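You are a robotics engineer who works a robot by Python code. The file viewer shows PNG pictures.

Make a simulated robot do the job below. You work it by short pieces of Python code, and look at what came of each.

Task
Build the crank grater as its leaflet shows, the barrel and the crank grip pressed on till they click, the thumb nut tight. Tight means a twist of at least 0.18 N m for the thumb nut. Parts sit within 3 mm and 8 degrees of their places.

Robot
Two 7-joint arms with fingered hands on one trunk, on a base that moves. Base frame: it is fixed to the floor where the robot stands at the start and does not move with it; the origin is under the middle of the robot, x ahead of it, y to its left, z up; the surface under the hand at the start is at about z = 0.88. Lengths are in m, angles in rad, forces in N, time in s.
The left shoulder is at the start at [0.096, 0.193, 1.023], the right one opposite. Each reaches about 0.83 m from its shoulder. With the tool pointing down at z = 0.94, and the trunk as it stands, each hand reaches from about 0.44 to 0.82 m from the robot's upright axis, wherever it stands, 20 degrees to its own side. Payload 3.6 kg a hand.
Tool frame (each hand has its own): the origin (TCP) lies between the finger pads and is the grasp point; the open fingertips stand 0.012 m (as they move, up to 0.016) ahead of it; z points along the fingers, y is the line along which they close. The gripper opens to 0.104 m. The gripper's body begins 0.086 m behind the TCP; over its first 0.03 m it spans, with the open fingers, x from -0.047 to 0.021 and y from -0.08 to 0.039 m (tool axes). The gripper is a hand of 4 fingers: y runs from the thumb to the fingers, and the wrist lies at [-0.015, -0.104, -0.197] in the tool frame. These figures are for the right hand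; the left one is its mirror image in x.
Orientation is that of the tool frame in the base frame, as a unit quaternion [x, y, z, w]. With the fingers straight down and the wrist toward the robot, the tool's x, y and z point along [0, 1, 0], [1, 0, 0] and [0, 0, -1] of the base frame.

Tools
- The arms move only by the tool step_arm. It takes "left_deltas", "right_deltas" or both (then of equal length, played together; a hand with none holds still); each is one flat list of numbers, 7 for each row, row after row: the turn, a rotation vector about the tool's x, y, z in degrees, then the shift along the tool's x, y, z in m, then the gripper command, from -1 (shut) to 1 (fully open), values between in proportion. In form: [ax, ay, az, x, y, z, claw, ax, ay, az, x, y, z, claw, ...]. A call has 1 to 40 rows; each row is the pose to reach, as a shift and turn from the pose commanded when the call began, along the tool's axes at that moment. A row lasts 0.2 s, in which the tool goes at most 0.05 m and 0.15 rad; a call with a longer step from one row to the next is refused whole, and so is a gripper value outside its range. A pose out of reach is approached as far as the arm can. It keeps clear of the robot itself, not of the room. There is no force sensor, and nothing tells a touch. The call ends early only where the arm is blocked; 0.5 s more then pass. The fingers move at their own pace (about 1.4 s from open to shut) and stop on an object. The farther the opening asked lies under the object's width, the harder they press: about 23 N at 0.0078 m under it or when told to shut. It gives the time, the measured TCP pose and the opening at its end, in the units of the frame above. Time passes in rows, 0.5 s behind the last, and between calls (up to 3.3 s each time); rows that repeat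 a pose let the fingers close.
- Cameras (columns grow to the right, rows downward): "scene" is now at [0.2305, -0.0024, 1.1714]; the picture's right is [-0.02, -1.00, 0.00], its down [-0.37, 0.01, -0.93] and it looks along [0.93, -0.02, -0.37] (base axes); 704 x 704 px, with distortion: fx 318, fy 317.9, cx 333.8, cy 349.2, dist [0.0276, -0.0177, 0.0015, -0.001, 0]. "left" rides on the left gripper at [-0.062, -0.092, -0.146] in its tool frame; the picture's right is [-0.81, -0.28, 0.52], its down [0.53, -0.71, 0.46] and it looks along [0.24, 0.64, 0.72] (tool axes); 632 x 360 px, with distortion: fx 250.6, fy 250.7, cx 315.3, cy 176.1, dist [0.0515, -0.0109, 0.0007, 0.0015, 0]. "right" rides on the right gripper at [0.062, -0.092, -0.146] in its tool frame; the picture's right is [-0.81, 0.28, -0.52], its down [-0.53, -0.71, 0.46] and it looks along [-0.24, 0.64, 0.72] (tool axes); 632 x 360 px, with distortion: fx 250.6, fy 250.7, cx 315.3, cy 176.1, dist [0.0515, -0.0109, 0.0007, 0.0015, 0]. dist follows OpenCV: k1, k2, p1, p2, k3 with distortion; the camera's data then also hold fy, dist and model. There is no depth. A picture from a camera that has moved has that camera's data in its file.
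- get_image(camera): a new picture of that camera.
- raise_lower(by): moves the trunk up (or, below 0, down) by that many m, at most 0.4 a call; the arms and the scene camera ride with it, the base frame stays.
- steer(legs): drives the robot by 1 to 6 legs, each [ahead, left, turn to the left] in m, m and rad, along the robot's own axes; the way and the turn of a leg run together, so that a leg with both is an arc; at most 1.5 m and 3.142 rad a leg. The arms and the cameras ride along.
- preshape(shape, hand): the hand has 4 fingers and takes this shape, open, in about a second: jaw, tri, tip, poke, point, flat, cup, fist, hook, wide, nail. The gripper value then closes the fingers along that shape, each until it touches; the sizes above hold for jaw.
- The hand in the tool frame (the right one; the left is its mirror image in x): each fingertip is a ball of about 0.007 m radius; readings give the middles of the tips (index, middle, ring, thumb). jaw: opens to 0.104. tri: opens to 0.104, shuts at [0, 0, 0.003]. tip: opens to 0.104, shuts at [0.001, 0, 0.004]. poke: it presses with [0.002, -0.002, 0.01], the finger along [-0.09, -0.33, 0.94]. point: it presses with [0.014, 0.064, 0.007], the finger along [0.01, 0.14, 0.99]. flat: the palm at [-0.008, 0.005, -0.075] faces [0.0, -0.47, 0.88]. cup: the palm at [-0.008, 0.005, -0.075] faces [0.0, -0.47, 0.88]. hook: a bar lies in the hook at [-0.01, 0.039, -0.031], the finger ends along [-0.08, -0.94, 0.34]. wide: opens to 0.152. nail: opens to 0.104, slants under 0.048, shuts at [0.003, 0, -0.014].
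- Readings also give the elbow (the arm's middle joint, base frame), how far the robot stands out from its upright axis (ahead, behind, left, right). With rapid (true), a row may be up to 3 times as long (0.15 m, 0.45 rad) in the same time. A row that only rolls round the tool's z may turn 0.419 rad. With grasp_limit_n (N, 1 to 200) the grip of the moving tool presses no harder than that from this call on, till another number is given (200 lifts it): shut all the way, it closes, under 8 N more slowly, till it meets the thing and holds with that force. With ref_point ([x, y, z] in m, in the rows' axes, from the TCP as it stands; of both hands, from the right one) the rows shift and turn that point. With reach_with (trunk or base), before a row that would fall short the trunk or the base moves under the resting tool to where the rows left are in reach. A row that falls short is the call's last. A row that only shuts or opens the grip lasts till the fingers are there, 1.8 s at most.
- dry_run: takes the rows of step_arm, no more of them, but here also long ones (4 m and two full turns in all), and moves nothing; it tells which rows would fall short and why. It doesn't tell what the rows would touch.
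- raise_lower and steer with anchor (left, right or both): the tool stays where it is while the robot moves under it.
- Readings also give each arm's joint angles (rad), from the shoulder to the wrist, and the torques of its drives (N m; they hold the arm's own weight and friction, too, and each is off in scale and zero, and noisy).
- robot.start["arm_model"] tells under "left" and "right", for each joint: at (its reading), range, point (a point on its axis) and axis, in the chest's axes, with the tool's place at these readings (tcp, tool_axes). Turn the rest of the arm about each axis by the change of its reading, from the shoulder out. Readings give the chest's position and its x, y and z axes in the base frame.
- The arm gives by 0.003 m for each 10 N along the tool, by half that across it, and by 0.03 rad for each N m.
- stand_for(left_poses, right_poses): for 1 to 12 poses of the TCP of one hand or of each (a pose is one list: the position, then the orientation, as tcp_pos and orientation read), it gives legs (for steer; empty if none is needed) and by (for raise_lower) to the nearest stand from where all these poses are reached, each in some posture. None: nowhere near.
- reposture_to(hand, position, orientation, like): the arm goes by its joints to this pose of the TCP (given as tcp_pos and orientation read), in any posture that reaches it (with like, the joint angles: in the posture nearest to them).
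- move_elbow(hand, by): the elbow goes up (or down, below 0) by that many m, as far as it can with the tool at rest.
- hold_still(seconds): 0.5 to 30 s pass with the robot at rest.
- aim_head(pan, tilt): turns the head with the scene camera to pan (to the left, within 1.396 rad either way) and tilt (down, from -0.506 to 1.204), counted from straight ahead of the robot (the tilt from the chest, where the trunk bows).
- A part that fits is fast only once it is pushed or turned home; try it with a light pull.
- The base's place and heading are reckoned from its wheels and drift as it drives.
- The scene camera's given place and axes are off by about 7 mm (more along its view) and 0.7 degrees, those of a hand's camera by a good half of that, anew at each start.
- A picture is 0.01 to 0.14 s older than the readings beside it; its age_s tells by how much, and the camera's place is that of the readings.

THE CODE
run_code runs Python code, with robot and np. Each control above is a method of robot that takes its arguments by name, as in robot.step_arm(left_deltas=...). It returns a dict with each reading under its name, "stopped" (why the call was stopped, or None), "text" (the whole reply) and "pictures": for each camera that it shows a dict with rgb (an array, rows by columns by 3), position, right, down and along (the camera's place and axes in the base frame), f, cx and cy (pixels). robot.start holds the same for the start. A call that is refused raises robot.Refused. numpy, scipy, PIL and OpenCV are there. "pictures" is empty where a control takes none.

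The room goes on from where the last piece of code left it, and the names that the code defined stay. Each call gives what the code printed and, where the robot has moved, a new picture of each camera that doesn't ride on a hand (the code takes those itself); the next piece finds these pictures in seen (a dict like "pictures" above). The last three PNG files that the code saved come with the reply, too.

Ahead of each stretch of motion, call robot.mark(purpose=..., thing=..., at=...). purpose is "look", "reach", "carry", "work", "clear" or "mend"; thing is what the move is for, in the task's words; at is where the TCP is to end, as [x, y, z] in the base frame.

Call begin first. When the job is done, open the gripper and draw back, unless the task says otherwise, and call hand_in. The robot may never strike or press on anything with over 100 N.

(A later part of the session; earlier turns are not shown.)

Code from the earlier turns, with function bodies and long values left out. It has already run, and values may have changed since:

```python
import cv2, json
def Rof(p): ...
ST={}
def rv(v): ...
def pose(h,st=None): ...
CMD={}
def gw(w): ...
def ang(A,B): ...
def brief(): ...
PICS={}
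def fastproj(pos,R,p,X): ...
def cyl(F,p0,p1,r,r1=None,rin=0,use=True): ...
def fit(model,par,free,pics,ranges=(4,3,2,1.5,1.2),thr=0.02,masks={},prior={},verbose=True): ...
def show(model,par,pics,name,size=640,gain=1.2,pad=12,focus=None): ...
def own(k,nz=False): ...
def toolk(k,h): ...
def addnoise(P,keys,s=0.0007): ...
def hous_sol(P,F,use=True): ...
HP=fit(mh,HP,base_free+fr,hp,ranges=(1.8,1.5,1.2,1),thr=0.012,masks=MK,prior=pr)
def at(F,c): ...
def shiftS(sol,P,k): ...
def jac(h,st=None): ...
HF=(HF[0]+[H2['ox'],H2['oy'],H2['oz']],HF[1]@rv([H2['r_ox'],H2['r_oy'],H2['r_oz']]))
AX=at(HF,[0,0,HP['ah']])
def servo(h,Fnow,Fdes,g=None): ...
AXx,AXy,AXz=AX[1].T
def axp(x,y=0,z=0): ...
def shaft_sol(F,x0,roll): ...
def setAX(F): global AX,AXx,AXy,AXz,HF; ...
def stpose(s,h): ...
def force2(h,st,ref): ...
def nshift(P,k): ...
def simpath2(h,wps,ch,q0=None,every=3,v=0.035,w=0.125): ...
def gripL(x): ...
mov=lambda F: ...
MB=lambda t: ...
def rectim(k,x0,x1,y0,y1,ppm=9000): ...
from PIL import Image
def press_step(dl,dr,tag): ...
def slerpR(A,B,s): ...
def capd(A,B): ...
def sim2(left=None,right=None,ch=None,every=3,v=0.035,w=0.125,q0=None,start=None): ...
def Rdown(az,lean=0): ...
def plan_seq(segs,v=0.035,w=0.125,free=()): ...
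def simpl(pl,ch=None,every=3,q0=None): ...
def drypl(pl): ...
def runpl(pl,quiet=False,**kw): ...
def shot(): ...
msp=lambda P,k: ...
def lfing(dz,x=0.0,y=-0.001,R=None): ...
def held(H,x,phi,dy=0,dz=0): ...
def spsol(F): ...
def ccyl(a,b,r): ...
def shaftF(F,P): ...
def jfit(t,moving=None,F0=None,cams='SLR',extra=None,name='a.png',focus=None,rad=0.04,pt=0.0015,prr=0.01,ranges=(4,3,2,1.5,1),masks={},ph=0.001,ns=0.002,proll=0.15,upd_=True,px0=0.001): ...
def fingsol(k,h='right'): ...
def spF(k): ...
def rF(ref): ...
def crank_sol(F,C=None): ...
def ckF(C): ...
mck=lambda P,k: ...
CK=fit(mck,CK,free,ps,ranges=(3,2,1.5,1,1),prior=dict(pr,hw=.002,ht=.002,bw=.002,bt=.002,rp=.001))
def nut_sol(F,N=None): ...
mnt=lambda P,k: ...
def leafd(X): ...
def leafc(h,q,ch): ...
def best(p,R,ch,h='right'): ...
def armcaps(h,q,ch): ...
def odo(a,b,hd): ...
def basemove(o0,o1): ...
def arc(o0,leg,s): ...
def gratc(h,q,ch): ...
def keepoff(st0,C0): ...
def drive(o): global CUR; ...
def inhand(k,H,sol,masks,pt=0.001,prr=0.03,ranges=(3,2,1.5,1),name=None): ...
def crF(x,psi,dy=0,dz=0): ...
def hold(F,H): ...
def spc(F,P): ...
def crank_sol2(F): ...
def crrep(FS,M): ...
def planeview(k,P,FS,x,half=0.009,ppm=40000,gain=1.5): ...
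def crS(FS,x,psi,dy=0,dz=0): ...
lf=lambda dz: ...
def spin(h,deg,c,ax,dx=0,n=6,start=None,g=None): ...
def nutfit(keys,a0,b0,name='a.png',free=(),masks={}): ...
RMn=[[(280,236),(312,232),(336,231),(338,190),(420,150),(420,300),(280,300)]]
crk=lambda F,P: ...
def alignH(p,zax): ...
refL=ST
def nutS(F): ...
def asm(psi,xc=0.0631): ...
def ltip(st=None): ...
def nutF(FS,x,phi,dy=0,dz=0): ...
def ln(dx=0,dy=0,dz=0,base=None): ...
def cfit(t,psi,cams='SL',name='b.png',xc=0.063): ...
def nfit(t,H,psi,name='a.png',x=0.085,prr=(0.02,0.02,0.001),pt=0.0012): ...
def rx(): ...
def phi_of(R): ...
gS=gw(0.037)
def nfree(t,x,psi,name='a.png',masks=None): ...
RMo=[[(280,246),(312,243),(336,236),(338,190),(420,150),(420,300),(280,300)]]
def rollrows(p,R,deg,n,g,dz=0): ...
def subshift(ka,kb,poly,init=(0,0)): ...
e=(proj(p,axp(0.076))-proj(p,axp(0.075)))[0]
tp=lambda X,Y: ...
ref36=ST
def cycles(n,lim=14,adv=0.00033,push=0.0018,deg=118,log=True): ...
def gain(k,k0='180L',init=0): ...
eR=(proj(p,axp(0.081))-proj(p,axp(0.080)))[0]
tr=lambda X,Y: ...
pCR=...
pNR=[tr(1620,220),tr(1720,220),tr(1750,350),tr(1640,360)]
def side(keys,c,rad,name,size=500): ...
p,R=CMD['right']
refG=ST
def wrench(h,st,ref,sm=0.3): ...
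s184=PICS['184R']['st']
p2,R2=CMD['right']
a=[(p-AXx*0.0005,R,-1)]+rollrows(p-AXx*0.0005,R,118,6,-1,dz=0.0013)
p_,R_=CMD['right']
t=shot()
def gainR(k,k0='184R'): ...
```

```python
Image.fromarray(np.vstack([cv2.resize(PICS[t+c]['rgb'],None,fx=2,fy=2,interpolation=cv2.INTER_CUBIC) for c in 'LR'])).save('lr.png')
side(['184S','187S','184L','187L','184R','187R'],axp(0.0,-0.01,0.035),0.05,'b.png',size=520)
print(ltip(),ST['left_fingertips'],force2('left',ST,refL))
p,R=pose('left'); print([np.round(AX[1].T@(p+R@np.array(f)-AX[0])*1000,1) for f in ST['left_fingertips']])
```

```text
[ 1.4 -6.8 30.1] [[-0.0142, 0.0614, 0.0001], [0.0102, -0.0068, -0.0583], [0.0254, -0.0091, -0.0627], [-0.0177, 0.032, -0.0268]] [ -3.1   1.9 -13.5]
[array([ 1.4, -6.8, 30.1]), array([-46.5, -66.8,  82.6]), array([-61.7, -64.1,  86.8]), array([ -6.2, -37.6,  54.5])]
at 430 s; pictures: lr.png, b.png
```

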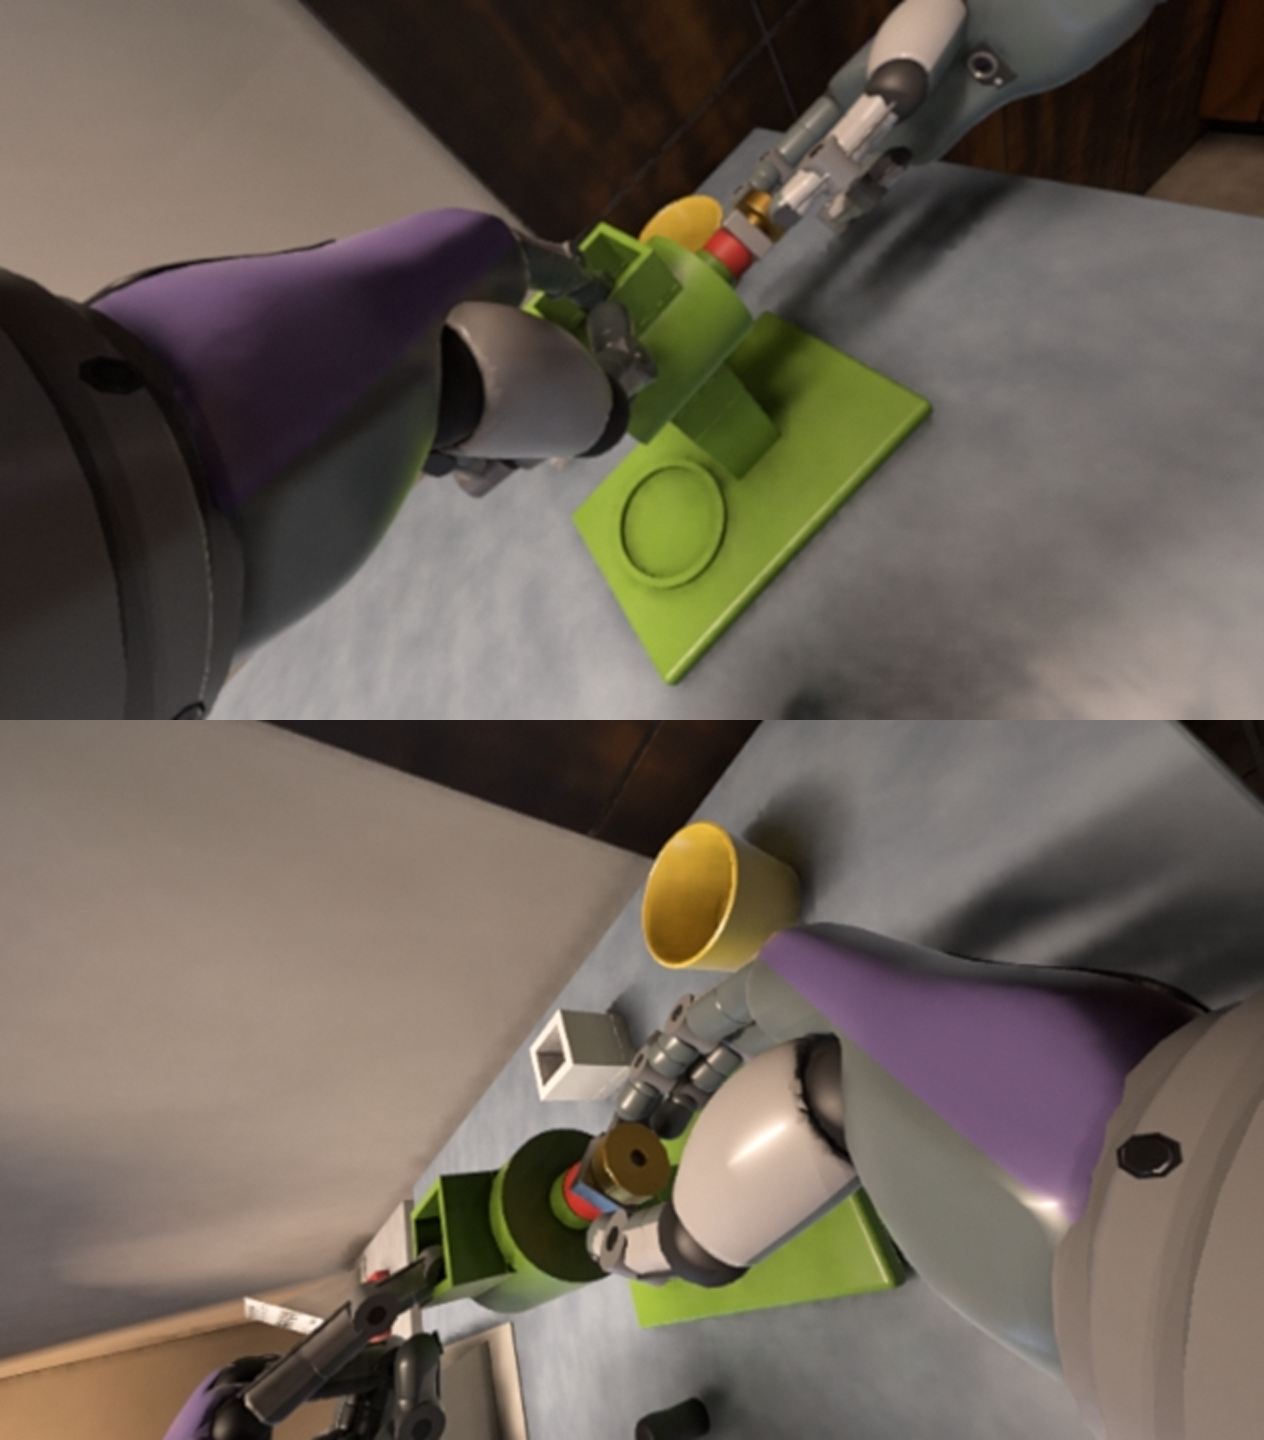

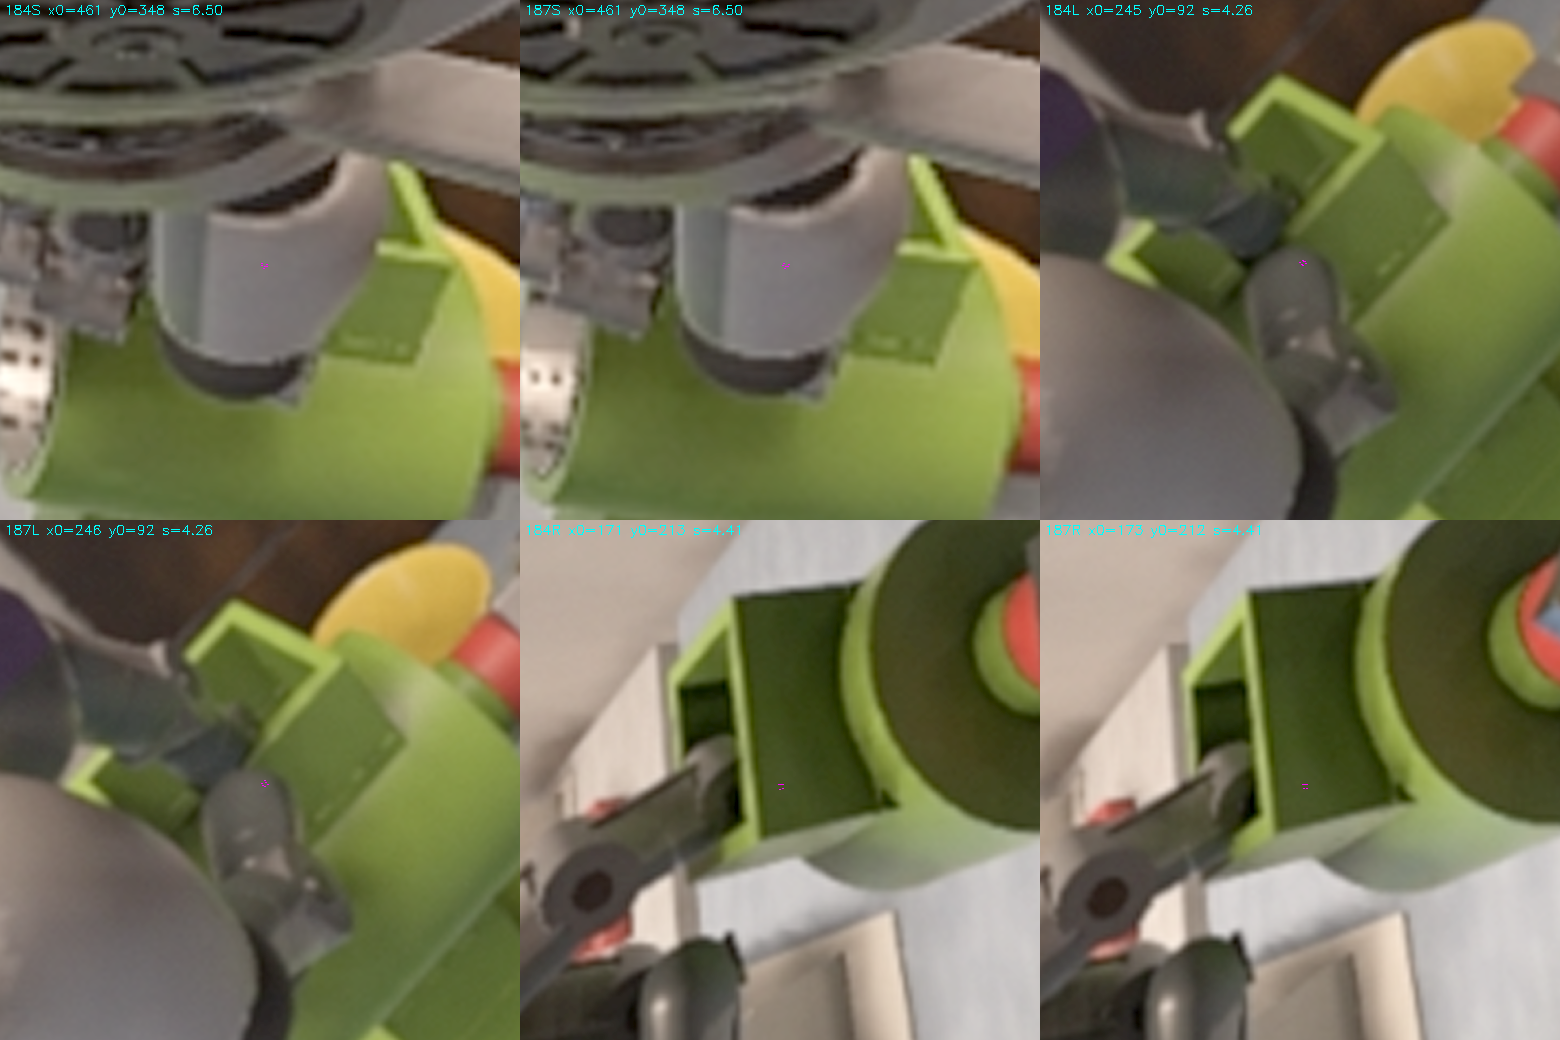

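```python
def asmfit(t,psi,xn,xc=0.0635,cams='SLR',name='a.png',masks=None,ppsi=0.15,ph=0.002,rad=0.03,focus=None,ranges=(4,3,2,1.5,1),grip=None):
    keys=[t+c for c in cams]; P=dict(ox=0.,oy=0.,oz=0.,r_ox=0.,r_oy=0.,r_oz=0.,x0=0.0343,sy=0.,sz=-0.0004,xc=xc,xn=xn,xs=0.0510,r_psi=np.radians(psi))
    pr=dict(ox=ph,oy=ph,oz=ph/2,r_ox=.006,r_oy=.006,r_oz=.03,x0=.001,sy=.0003,sz=.0003,xc=.002,xn=.002,xs=.001,r_psi=ppsi)
    if grip: P['xg']=grip; pr['xg']=0.003
    P,fr,p2=addnoise(P,keys,0.002); pr.update(p2)
    FH=lambda P:(HF[0]+[P['ox'],P['oy'],P['oz']],HF[1]@rv([P['r_ox'],P['r_oy'],P['r_oz']]))
    occ={k:fingsol(k,'right')+fingsol(k,'left') for k in keys}
    def m(P,k):
        F=FH(P); FS=at(shaftF(F,P),[0,0,HP['ah']]); C=crS(FS,P['xc'],np.degrees(P['r_psi']))
        s=hous_sol(HP,F)+shaft_sol(shaftF(F,P),P['x0'],P['r_psi'])+[cyl(FS,[P['xs'],0,0],[P['xs']+0.011,0,0],0.0119,use=[1,4,5])]+crank_sol(C)+nutS(nutF(FS,P['xn'],0))
        if grip: s+=grip_sol(at(C,[CK['Lp'],0,P['xg']-P['xc']]))
        return shiftS(s+occ[k],P,k)
    ps={k:own(k) for k in keys}
    P=fit(m,P,list(P),ps,ranges=ranges,masks=masks if masks is not None else {t+'R':RMo},prior=pr,thr=0.015,verbose=False)
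    print(t,' '.join('%s=%.2f'%(n,np.degrees(P[n]) if n.startswith('r_') else P[n]*1000) for n in P if not n.startswith('n_')),'| nut-crank gap %.2f'%((P['xn']-P['xc']-CK['ht'])*1000))
    if name: show(m,P,ps,name,focus=(axp(0.072) if focus is None else focus,rad),size=530)
    F=FH(P); return F,at(shaftF(F,P),[0,0,HP['ah']]),P
for k,ps_ in (('180',265),('183',265),('184',268)): asmfit(k,ps_,0.0755,name=None)
F,FS,P=asmfit('187',315,0.075,ranges=(5,4,3,2,1.5,1),rad=0.04)
Tk=toolk('187R','right'); print([np.round(FS[1].T@(Tk[0]+Tk[1]@np.array(f)-nshift(P,'187R')-FS[0])*1000,1) for f in ST['right_fingertips']])
```

```text
180 ox=0.34 oy=0.57 oz=-0.49 r_ox=0.10 r_oy=0.23 r_oz=0.27 x0=33.56 sy=0.33 sz=-0.61 xc=63.67 xn=76.32 xs=52.04 r_psi=263.18 | nut-crank gap 3.94
183 ox=0.41 oy=0.66 oz=-0.44 r_ox=0.04 r_oy=0.19 r_oz=0.52 x0=33.80 sy=0.42 sz=-0.86 xc=63.65 xn=75.84 xs=51.54 r_psi=263.17 | nut-crank gap 3.48
184 ox=0.22 oy=0.57 oz=-0.62 r_ox=0.11 r_oy=0.20 r_oz=0.66 x0=34.07 sy=0.21 sz=-0.60 xc=63.42 xn=75.77 xs=52.31 r_psi=262.60 | nut-crank gap 3.64
187 ox=0.64 oy=0.82 oz=-0.64 r_ox=0.03 r_oy=0.07 r_oz=1.70 x0=34.16 sy=-0.16 sz=-0.45 xc=64.13 xn=75.85 xs=52.66 r_psi=315.09 | nut-crank gap 3.01
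[array([83.4, 23.4, -7.1]), array([ 83.7,  15.2, -21.3]), array([141.4, -23.4, -15.6]), array([ 82.1, -23.1,  15.6])]
at 430 s; pictures: a.png
```

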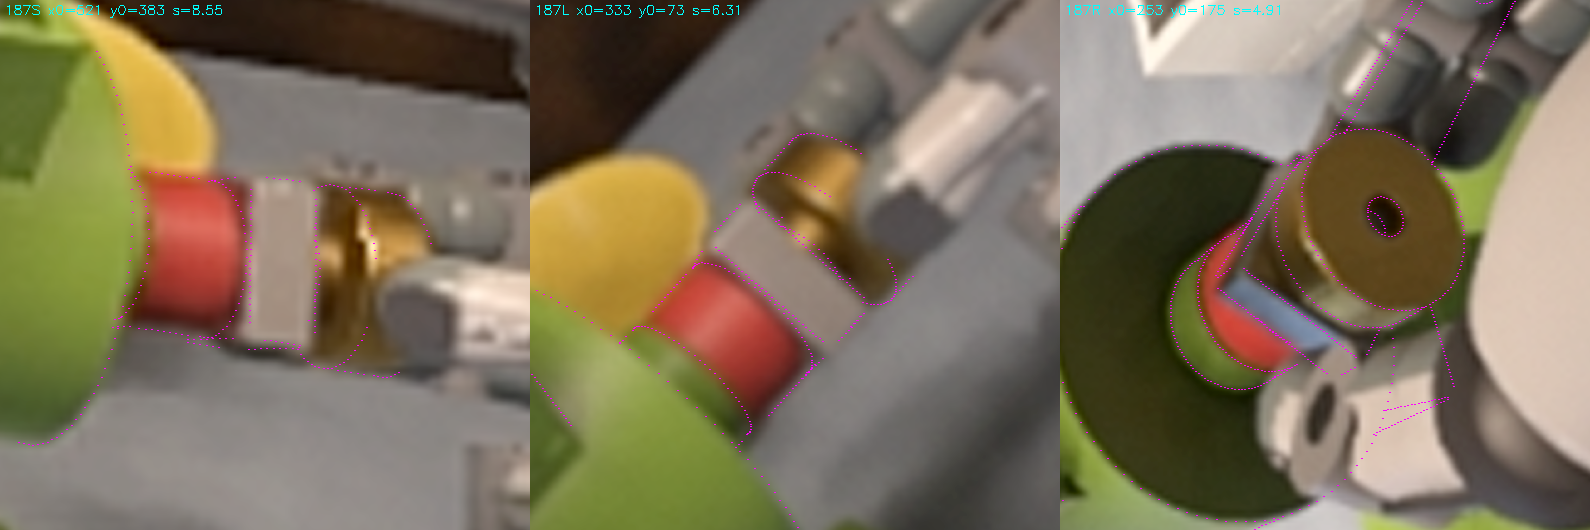

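```python
from scipy.ndimage import map_coordinates as mc
def nutphase(tt,psi):
    F,FS,P=asmfit(tt,psi,0.0755,name=None); k=tt+'R'; p=own(k)
    th=np.radians(np.arange(0,360,1.5)); r=np.arange(0.011,0.017,0.0001)
    c=FS[0]+nshift(P,k)+FS[1][:,0]*(P['xn']+0.012)
    X=c+r[None,:,None]*(np.cos(th)[:,None,None]*FS[1][:,1]+np.sin(th)[:,None,None]*FS[1][:,2])
    uv=fastproj(p['position'],Rof(p),p,X.reshape(-1,3))[0]; im=np.stack([mc(p['rgb'][...,ch].astype(float),[uv[:,1],uv[:,0]],order=3) for ch in range(3)],1).reshape(len(th),len(r),3)
    return np.clip(255*(np.clip(im,0,255)/255)**(1/1.4),0,255).astype(np.uint8).transpose(1,0,2)
ims=[cv2.resize(nutphase(a,b),None,fx=6,fy=3,interpolation=cv2.INTER_CUBIC) for a,b in (('180',263),('183',263),('184',263),('187',315))]
im=np.vstack(ims).copy()
for d in range(0,360,30): cv2.line(im,(d*4,0),(d*4,im.shape[0]),(0,255,255),1)
Image.fromarray(im).save('b.png')
```

```text
180 ox=0.26 oy=0.58 oz=-0.45 r_ox=0.09 r_oy=0.22 r_oz=0.27 x0=33.64 sy=0.33 sz=-0.60 xc=63.57 xn=76.36 xs=51.98 r_psi=262.93 | nut-crank gap 4.07
183 ox=0.44 oy=0.66 oz=-0.45 r_ox=0.03 r_oy=0.22 r_oz=0.51 x0=34.00 sy=0.44 sz=-0.87 xc=63.64 xn=75.79 xs=51.53 r_psi=263.11 | nut-crank gap 3.43
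184 ox=0.20 oy=0.59 oz=-0.60 r_ox=0.12 r_oy=0.20 r_oz=0.65 x0=34.06 sy=0.20 sz=-0.59 xc=63.42 xn=75.85 xs=52.36 r_psi=262.62 | nut-crank gap 3.72
187 ox=0.68 oy=0.83 oz=-0.66 r_ox=0.03 r_oy=0.08 r_oz=1.70 x0=33.93 sy=-0.16 sz=-0.45 xc=64.14 xn=75.90 xs=52.67 r_psi=315.00 | nut-crank gap 3.05
at 430 s; pictures: b.png
```

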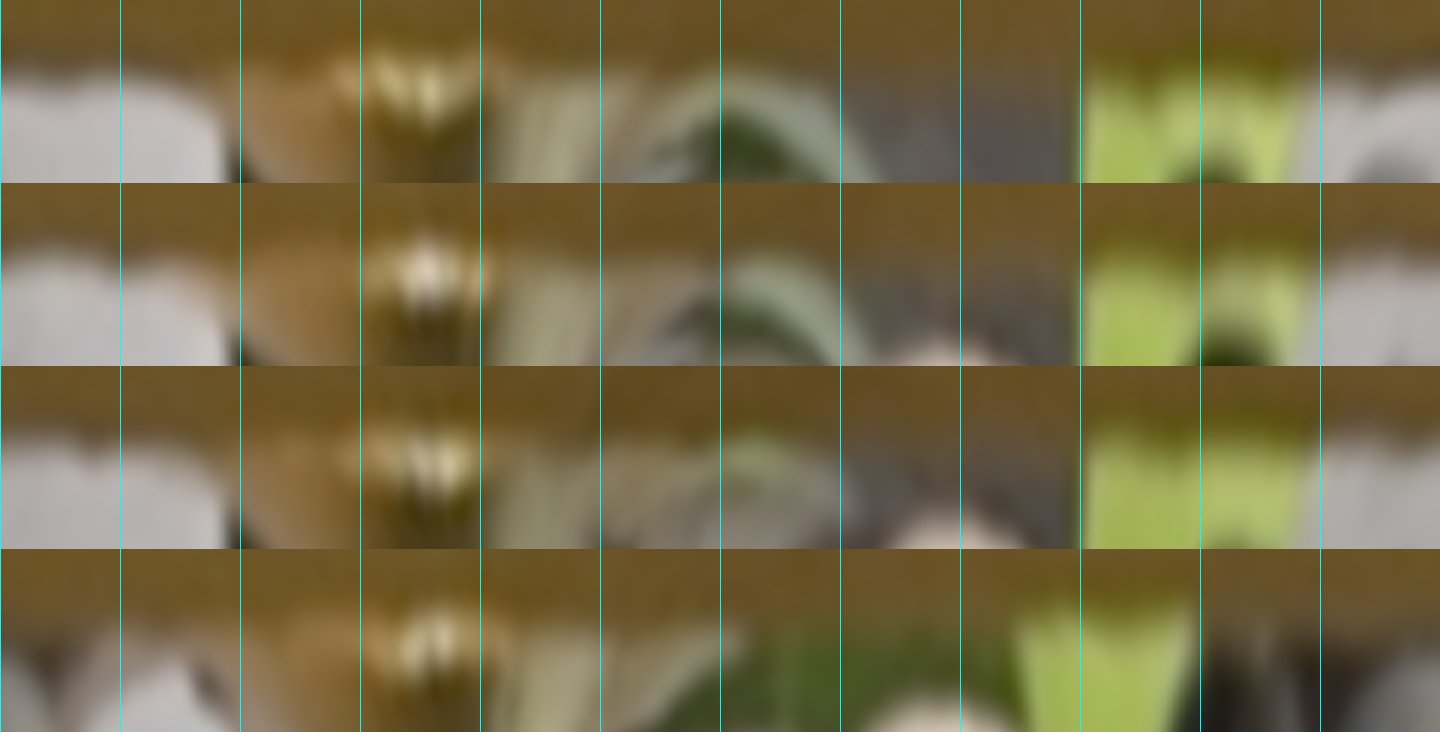

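```python
F,FS,P=asmfit('187',315,0.0755,name=None); setAX(F)
Tk=toolk('187R','right'); Tm=(Tk[0]-nshift(P,'187R')*0.7,Tk[1])
tg=servo('right',Tm,nutF(FS,P['xn']+0.0122,-36)); print(np.round(AX[1].T@(tg[0]-CMD['right'][0])*1000,1),np.degrees(ang(tg[1],CMD['right'][1])))
gW=gw(0.05)
runpl(plan_seq([dict(left=[ln(0,0.004,0)],right=[tg],n=2)]),quiet=True,grasp_limit_n=14)
def sroll(p,R,deg,n,g,dz=0,bulge=0):
    out=[]
    for i in range(1,n+1):
        u=i/n; s=0.5*u+0.5*(3*u*u-2*u**3); out.append((p+R[:,2]*(dz*s-bulge*min(1,np.sin(np.pi*u)*2.2)),R@rv([0,0,np.radians(deg*s)]),g))
    return out
def stroke(lim=14,deg=118,n=10,push=0.001):
    p,R=CMD['right']; runpl({'right':[(p,R,-1)]+sroll(p,R,deg,n,-1,dz=push)},quiet=True,grasp_limit_n=lim)
    print('end',ST['right_grip_width'],ST['right_joint torques'],'| L',ltip(),ST['left_grip_width'],force2('left',ST,refL),'phi %.1f'%phi_of(pose('right')[1]))
def back(deg=118,n=9,dz=-0.0008,lim=14):
    p,R=CMD['right']; runpl({'right':[(p,R,gW)]+sroll(p,R,-deg,n,gW,dz=dz,bulge=0.004)},quiet=True,grasp_limit_n=lim)
print(ltip(),force2('left',ST,refL))
stroke(); t=shot(); F,FS,P=asmfit(t,310,0.0755,masks={t+'R':RMn},name='a.png')
back(); t=shot(); F,FS,P=asmfit(t,310,0.0755,name='b.png'); print(ltip(),force2('left',ST,refL))
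```

```text
187 ox=0.68 oy=0.83 oz=-0.66 r_ox=0.03 r_oy=0.08 r_oz=1.70 x0=33.93 sy=-0.16 sz=-0.45 xc=64.14 xn=75.90 xs=52.67 r_psi=315.00 | nut-crank gap 3.05
AX [0.3579 0.2281 1.0162] dir [ 1.26 -0.17]
[1.9 1.1 0.3] 2.042932706379403
[ 1.4 -5.3 30.5] [ -1.1   1.3 -12.9]
end 0.0164 [7.69, -0.03, 7.65, -0.36, 0.55, 0.14, 0.12] | L [ 2.2 -2.8 30.6] 0.0001 [ -2.4   0.8 -12.3] phi -154.4
188 ox=0.49 oy=-1.08 oz=-0.00 r_ox=0.11 r_oy=-0.15 r_oz=0.04 x0=34.35 sy=0.16 sz=-0.14 xc=64.23 xn=74.55 xs=52.68 r_psi=309.29 | nut-crank gap 1.61
189 ox=0.16 oy=-0.31 oz=-0.32 r_ox=-0.12 r_oy=0.12 r_oz=-0.01 x0=34.68 sy=0.20 sz=-0.54 xc=64.61 xn=75.35 xs=52.87 r_psi=310.59 | nut-crank gap 2.02
[ 2.5 -2.8 31.1] [ -3.8   2.4 -10.3]
at 438 s; pictures: scene, a.png, b.png
```

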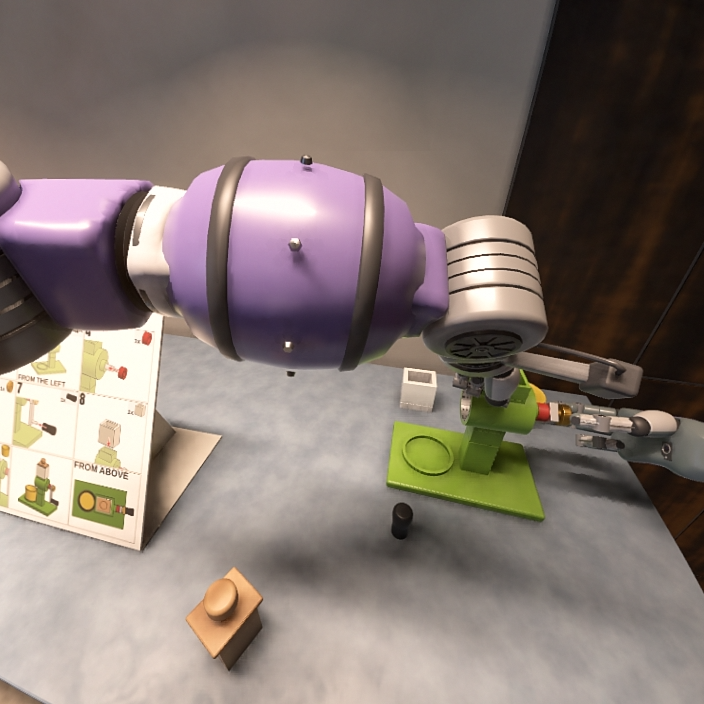

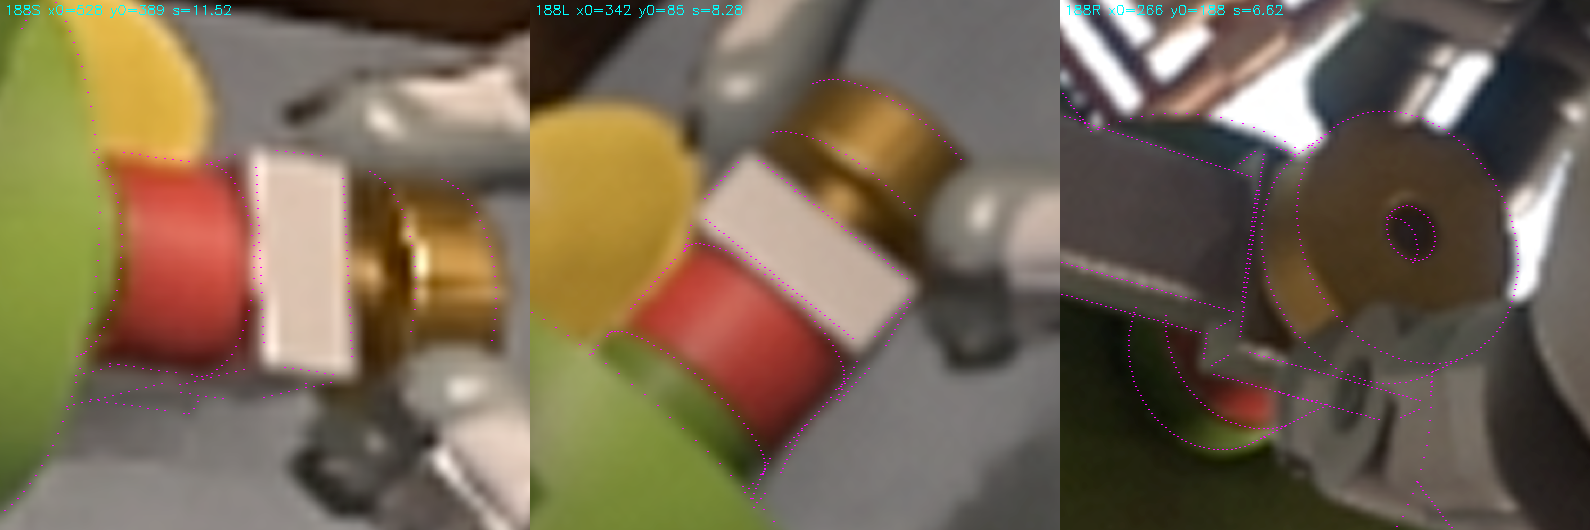

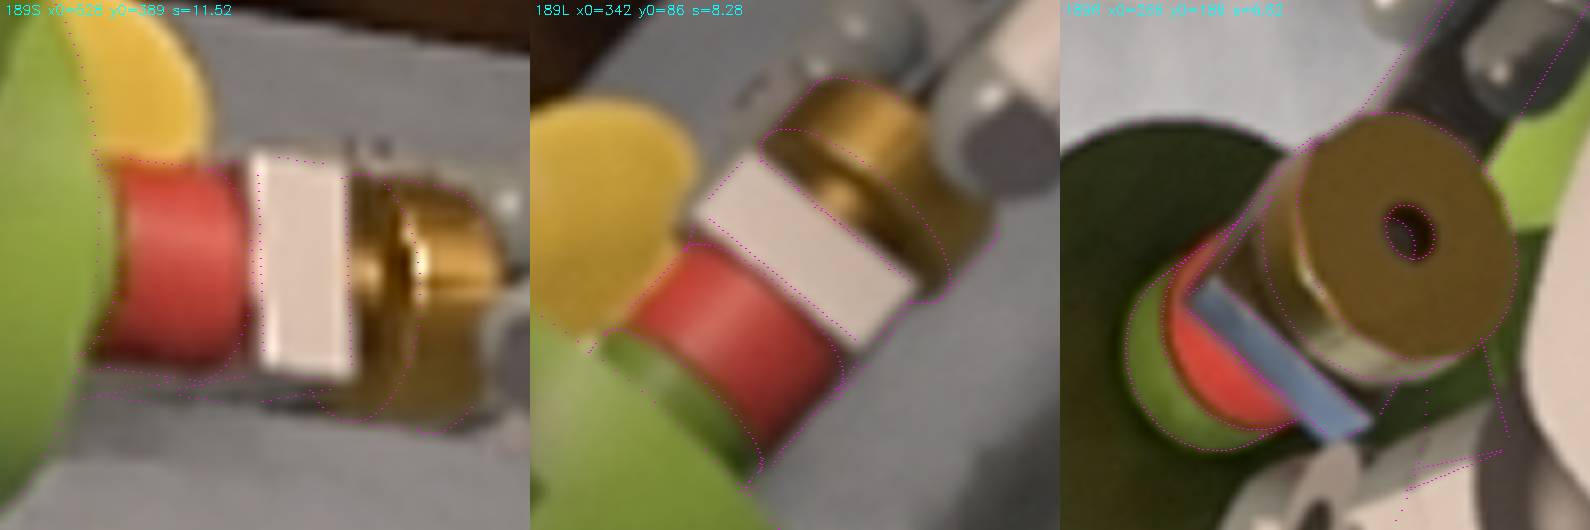

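```python
for i in range(2): stroke(); back()
t=shot(); F,FS,P=asmfit(t,310,0.075,xc=0.0643,name='b.png'); print(ltip(),force2('left',ST,refL))
tr=lambda X,Y:(266+(X-1060)/6.62,186+Y/6.62)
pC2=[tr(1140,330),tr(1190,260),tr(1240,250),tr(1260,330),tr(1340,400),tr(1320,440),tr(1240,440),tr(1160,420)]; pN2=[tr(1360,190),tr(1450,190),tr(1460,290),tr(1370,290)]
tl=lambda X,Y:(342+(X-530)/8.28,86+Y/8.28)
pC3=[tl(680,220),tl(730,170),tl(770,200),tl(880,300),tl(850,380),tl(760,320)]; pN3=[tl(760,130),tl(820,70),tl(890,80),tl(920,150),tl(920,230),tl(860,220),tl(800,170)]
def gain2(tt):
    c,r1=subshift('189R',tt+'R',pC2); n,r2=subshift('189R',tt+'R',pN2); c3,r3=subshift('189L',tt+'L',pC3); n3,r4=subshift('189L',tt+'L',pN3)
    print('since 189: R %.2f  L %.2f mm'%((n-c)@eR/(eR@eR),(n3-c3)@e/(e@e)),np.round([r1,r2,r3,r4],1),'crank L',np.round(c3,2))
gain2(t)
```

```text
end 0.017 [7.44, 0.12, 7.92, -0.17, 0.39, 0.2, 0.16] | L [ 2.7 -3.1 30.7] 0.0957 [ -3.3   2.1 -11.3] phi -154.2
end 0.0188 [7.85, 0.87, 8.06, -0.51, 0.55, -0.09, 0.14] | L [ 3.  -1.7 31.4] 0.0005 [ -4.    2.5 -11.3] phi -154.4
190 ox=0.16 oy=-0.03 oz=-0.32 r_ox=-0.08 r_oy=0.17 r_oz=-0.15 x0=34.76 sy=0.25 sz=-0.47 xc=64.79 xn=74.95 xs=53.12 r_psi=309.95 | nut-crank gap 1.45
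[ 2.9 -1.6 31.5] [ -3.6   2.1 -11. ]
since 189: R -0.30  L -0.53 mm [4.1 3.4 2.5 3.9] crank L [-0.   -0.09]
at 453 s; pictures: scene, b.png
```

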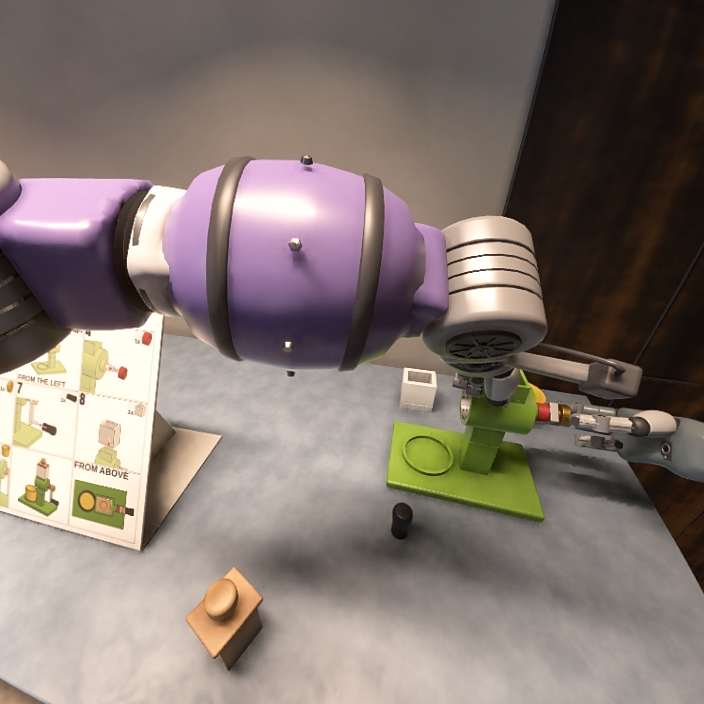

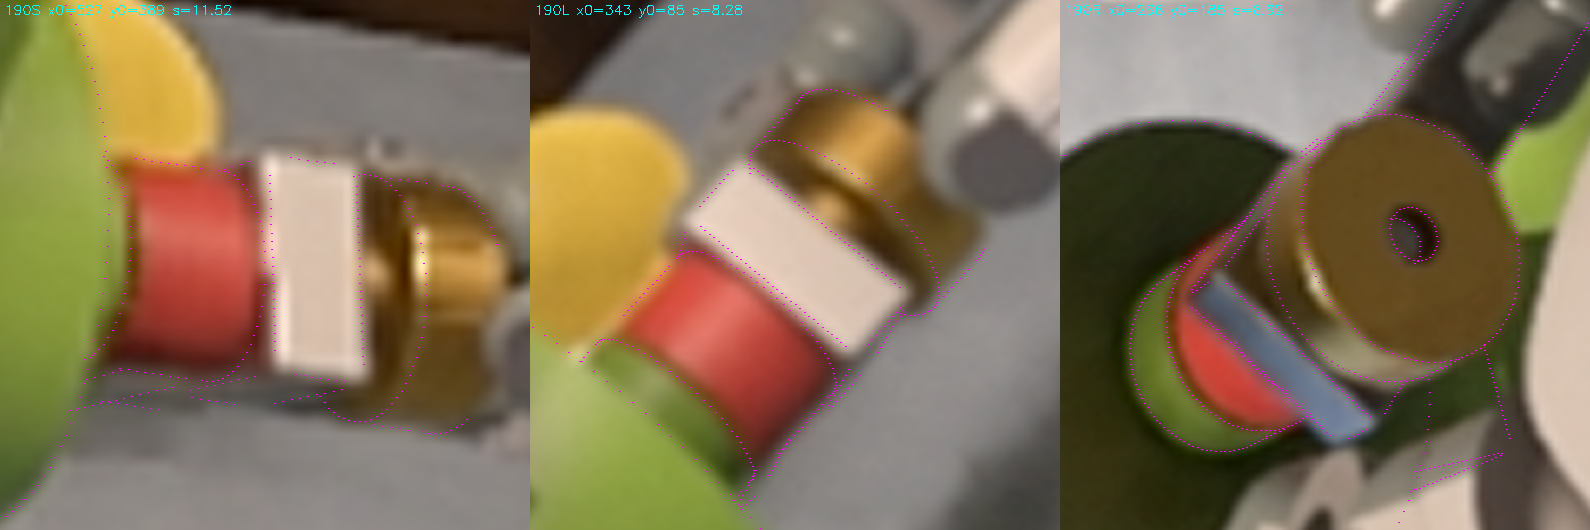

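```python
def check(psi,xn,xc=0.0643,name=None):
    global t,F,FS,P
    t=shot(); F,FS,P=asmfit(t,psi,xn,xc=xc,masks={t+'R':RMn},name=name); return np.degrees(P['r_psi'])
psi=310; seated=False
for i in range(4):
    stroke(); ps_=check(psi,0.0745,name='a.png'); fl=force2('left',ST,refL)
    if abs(ps_-psi)>3.5 or fl[0]<-6.5 or ST['right_joint torques'][6]>0.3: seated=True; break
    back(dz=-0.00085)
print(seated,i)
```

```text
end 0.0172 [6.95, 0.87, 7.22, -0.25, 0.22, 0.1, 0.15] | L [ 2.9 -1.6 31.5] 0.0005 [ -3.9   2.  -11. ] phi -154.4
191 ox=0.58 oy=-0.88 oz=-0.02 r_ox=0.26 r_oy=-0.18 r_oz=0.12 x0=34.63 sy=0.16 sz=-0.29 xc=64.43 xn=74.00 xs=53.01 r_psi=308.21 | nut-crank gap 0.85
end 0.0174 [7.49, 1.35, 7.71, -0.22, 0.45, -0.13, 0.11] | L [ 3.  -1.9 32. ] 0.096 [ -4.3   2.7 -10.7] phi -154.3
192 ox=0.22 oy=-0.87 oz=0.08 r_ox=0.21 r_oy=-0.13 r_oz=-0.05 x0=34.35 sy=0.18 sz=-0.28 xc=64.14 xn=73.37 xs=52.70 r_psi=307.34 | nut-crank gap 0.52
end 0.0177 [7.35, 2.03, 7.38, 0.01, 0.49, -0.1, 0.19] | L [ 0.3  1.6 29.4] 0.096 [-7.9  2.4 -8.7] phi -154.1
193 ox=0.18 oy=-0.56 oz=0.06 r_ox=0.19 r_oy=-0.01 r_oz=-0.15 x0=33.94 sy=-0.11 sz=-0.13 xc=63.92 xn=72.80 xs=52.55 r_psi=312.18 | nut-crank gap 0.18
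True 2
at 473 s; pictures: scene, a.png
```

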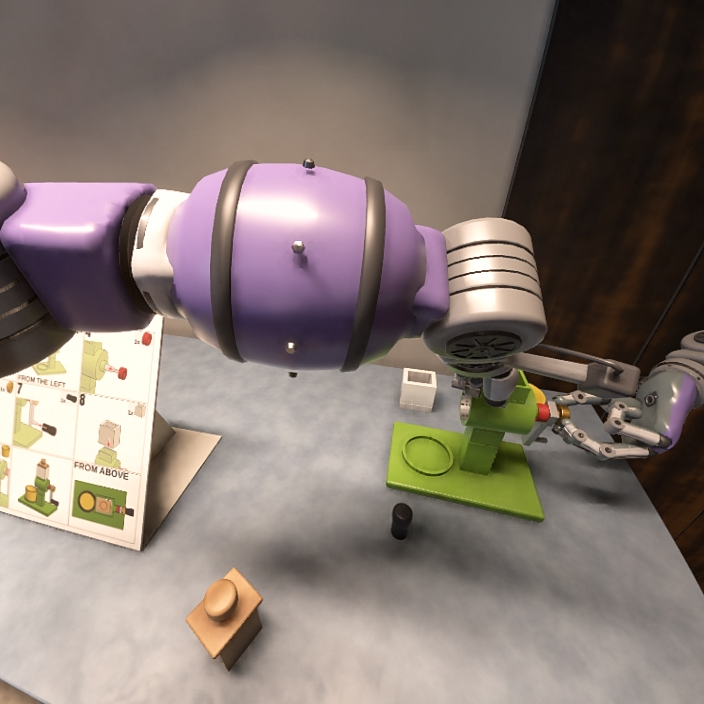

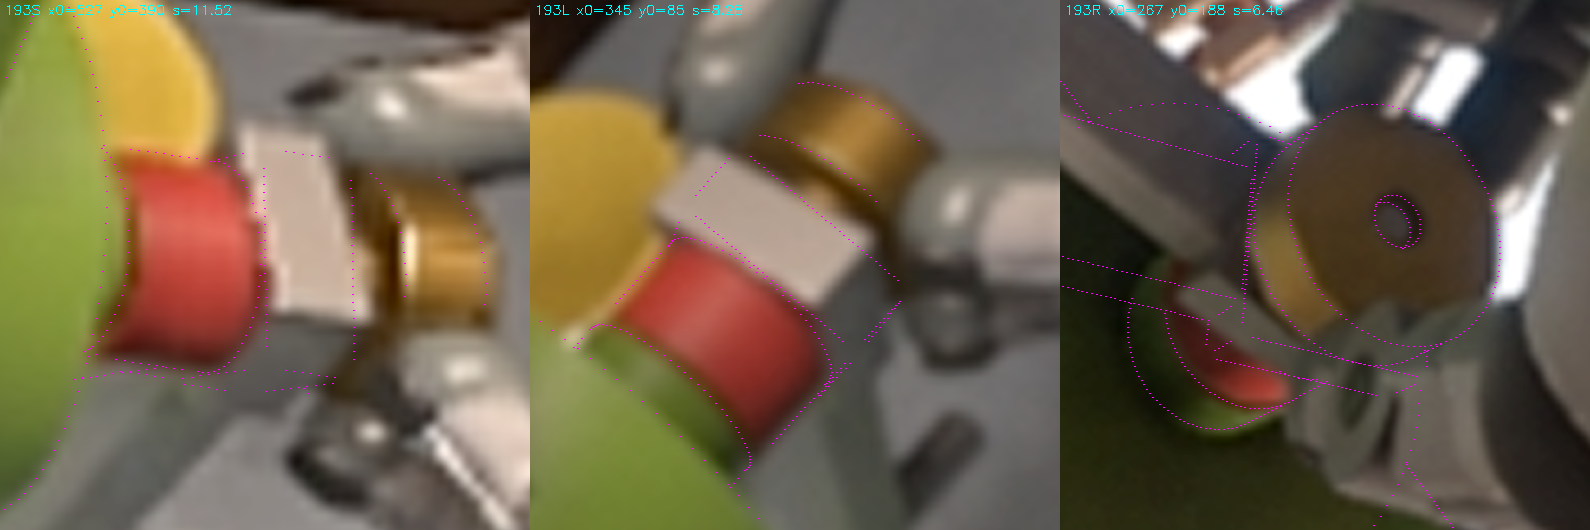

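```python
def lforce(st,ref=None):
    ref=ref or refL; dt=np.array(st['left_joint torques'])-np.array(ref['left_joint torques']); J=jac('left',st); p,R=stpose(st,'left'); r=R@np.array(st['left_fingertips'][0])-AXz*0.007
    Jp=J[:3]+np.cross(J[3:].T,r).T; w=1/np.array([.5,.4,.4,.25,.08,.08,.04]); F_=np.linalg.lstsq(Jp.T*w[:,None],dt*w,rcond=None)[0]; return np.round(AX[1].T@F_,1)
for k in ['175','179','184','187','189','190','191','192','193']: print(k,lforce(PICS[k+'L']['st']),ltip(PICS[k+'L']['st']))
print(wrench('right',ST,PICS['192R']['st']),wrench('right',ST,PICS['191R']['st']))
print(np.round(jac('right',ST).T@np.kron(np.eye(2),AX[1]),2))
F,FS,P=asmfit(t,288,0.0728,xc=0.0638,masks={t+'R':RMn},name='a.png')
Tk=toolk(t+'R','right'); print([np.round(FS[1].T@(Tk[0]+Tk[1]@np.array(f)-nshift(P,t+'R')-FS[0])*1000,1) for f in ST['right_fingertips']])
```

```text
175 [  1.3  -0.8 -10.4] [ 1.4 -5.4 30.9]
179 [ -0.5  -4.1 -10.5] [ 1.5 -4.6 30.3]
184 [ -0.1  -2.1 -10.4] [ 2.3 -5.7 31.2]
187 [  0.3  -0.7 -12.4] [ 1.7 -7.6 30.8]
189 [-1.  -1.9 -9.5] [ 2.5 -2.8 31.1]
190 [ -0.6  -1.5 -10. ] [ 2.9 -1.6 31.5]
191 [ -0.4  -1.7 -10.2] [ 2.9 -1.6 31.5]
192 [-1.2 -2.2 -9.9] [ 3.  -1.9 32. ]
193 [-1.1 -6.  -8.1] [ 0.3  1.6 29.4]
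(array([ 0.1, -1.3, -0. ]), array([-0.04,  0.03, -0.26]), array([0.7, 1.4, 0.8]), array([0.12, 0.17, 0.24])) (array([-0.1, -1. ,  1. ]), array([ 0.05, -0.  , -0.45]), array([0.7, 1.4, 0.8]), array([0.12, 0.17, 0.24]))
[[-0.05  0.14  0.4   0.95  0.31  0.  ]
 [ 0.44 -0.    0.02  0.05 -0.14 -0.99]
 [-0.08  0.11  0.3   0.74  0.67 -0.06]
 [-0.21 -0.21  0.02 -0.13  0.23  0.96]
 [-0.08  0.04  0.2  -0.11  0.96 -0.25]
 [ 0.07 -0.2   0.07 -0.41  0.18  0.89]
 [ 0.01  0.   -0.04 -0.8  -0.55 -0.26]]
193 ox=-0.01 oy=-0.69 oz=0.06 r_ox=0.05 r_oy=-0.01 r_oz=-0.25 x0=34.32 sy=0.33 sz=-0.41 xc=63.61 xn=73.26 xs=52.63 r_psi=287.34 | nut-crank gap 0.93
[array([ 81.6,  -9.5, -15. ]), array([ 80.8, -16.8,   1.6]), array([150.8,  -6.2,  23.6]), array([81.7, 14.3, 11.5])]
at 473 s; pictures: a.png
```

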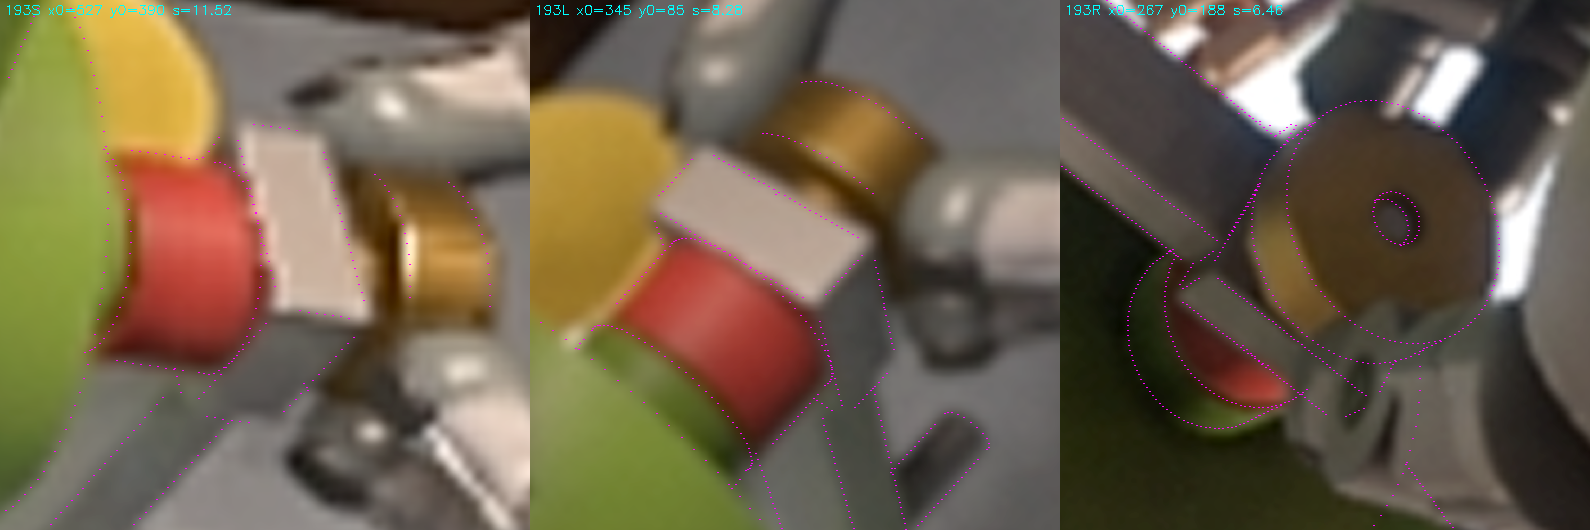

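```python
p,R=CMD['right']; rr=[(p,R,gW)]+sroll(p,R,-118,9,gW,dz=-0.0015,bulge=0.004)
ll=[ln(0,0,0)]*2+[ln(0,-0.001*i/8,-0.008*i/8) for i in range(1,9)]
runpl({'right':rr,'left':ll},quiet=True,grasp_limit_n=200); ref36=ST; print(ltip(),lforce(ST))
t=shot(); F,FS,P=asmfit(t,295,0.073,xc=0.0638,name='a.png',ranges=(5,4,3,2,1.5,1))
Tk=toolk(t+'R','right'); print('nut in tool',np.round(Tk[1].T@(FS[0]+FS[1][:,0]*P['xn']+nshift(P,t+'R')-Tk[0])*1000,1),[np.round(FS[1].T@(Tk[0]+Tk[1]@np.array(f)-nshift(P,t+'R')-FS[0])*1000,1) for f in ST['right_fingertips']])
```

```text
[ 1.7  0.3 30. ] [  2.4  -1.4 -18.4]
194 ox=-0.06 oy=0.04 oz=-0.18 r_ox=-0.05 r_oy=0.17 r_oz=-0.03 x0=34.65 sy=0.04 sz=-0.56 xc=64.74 xn=74.03 xs=52.79 r_psi=293.16 | nut-crank gap 0.57
nut in tool [-0.8  0.7 13.1] [array([ 83.1,  31. , -10.5]), array([ 82.8,  20.2, -25.3]), array([142.8, -21.5, -14.8]), array([ 85. , -27.2,  20.4])]
at 476 s; pictures: scene, a.png
```

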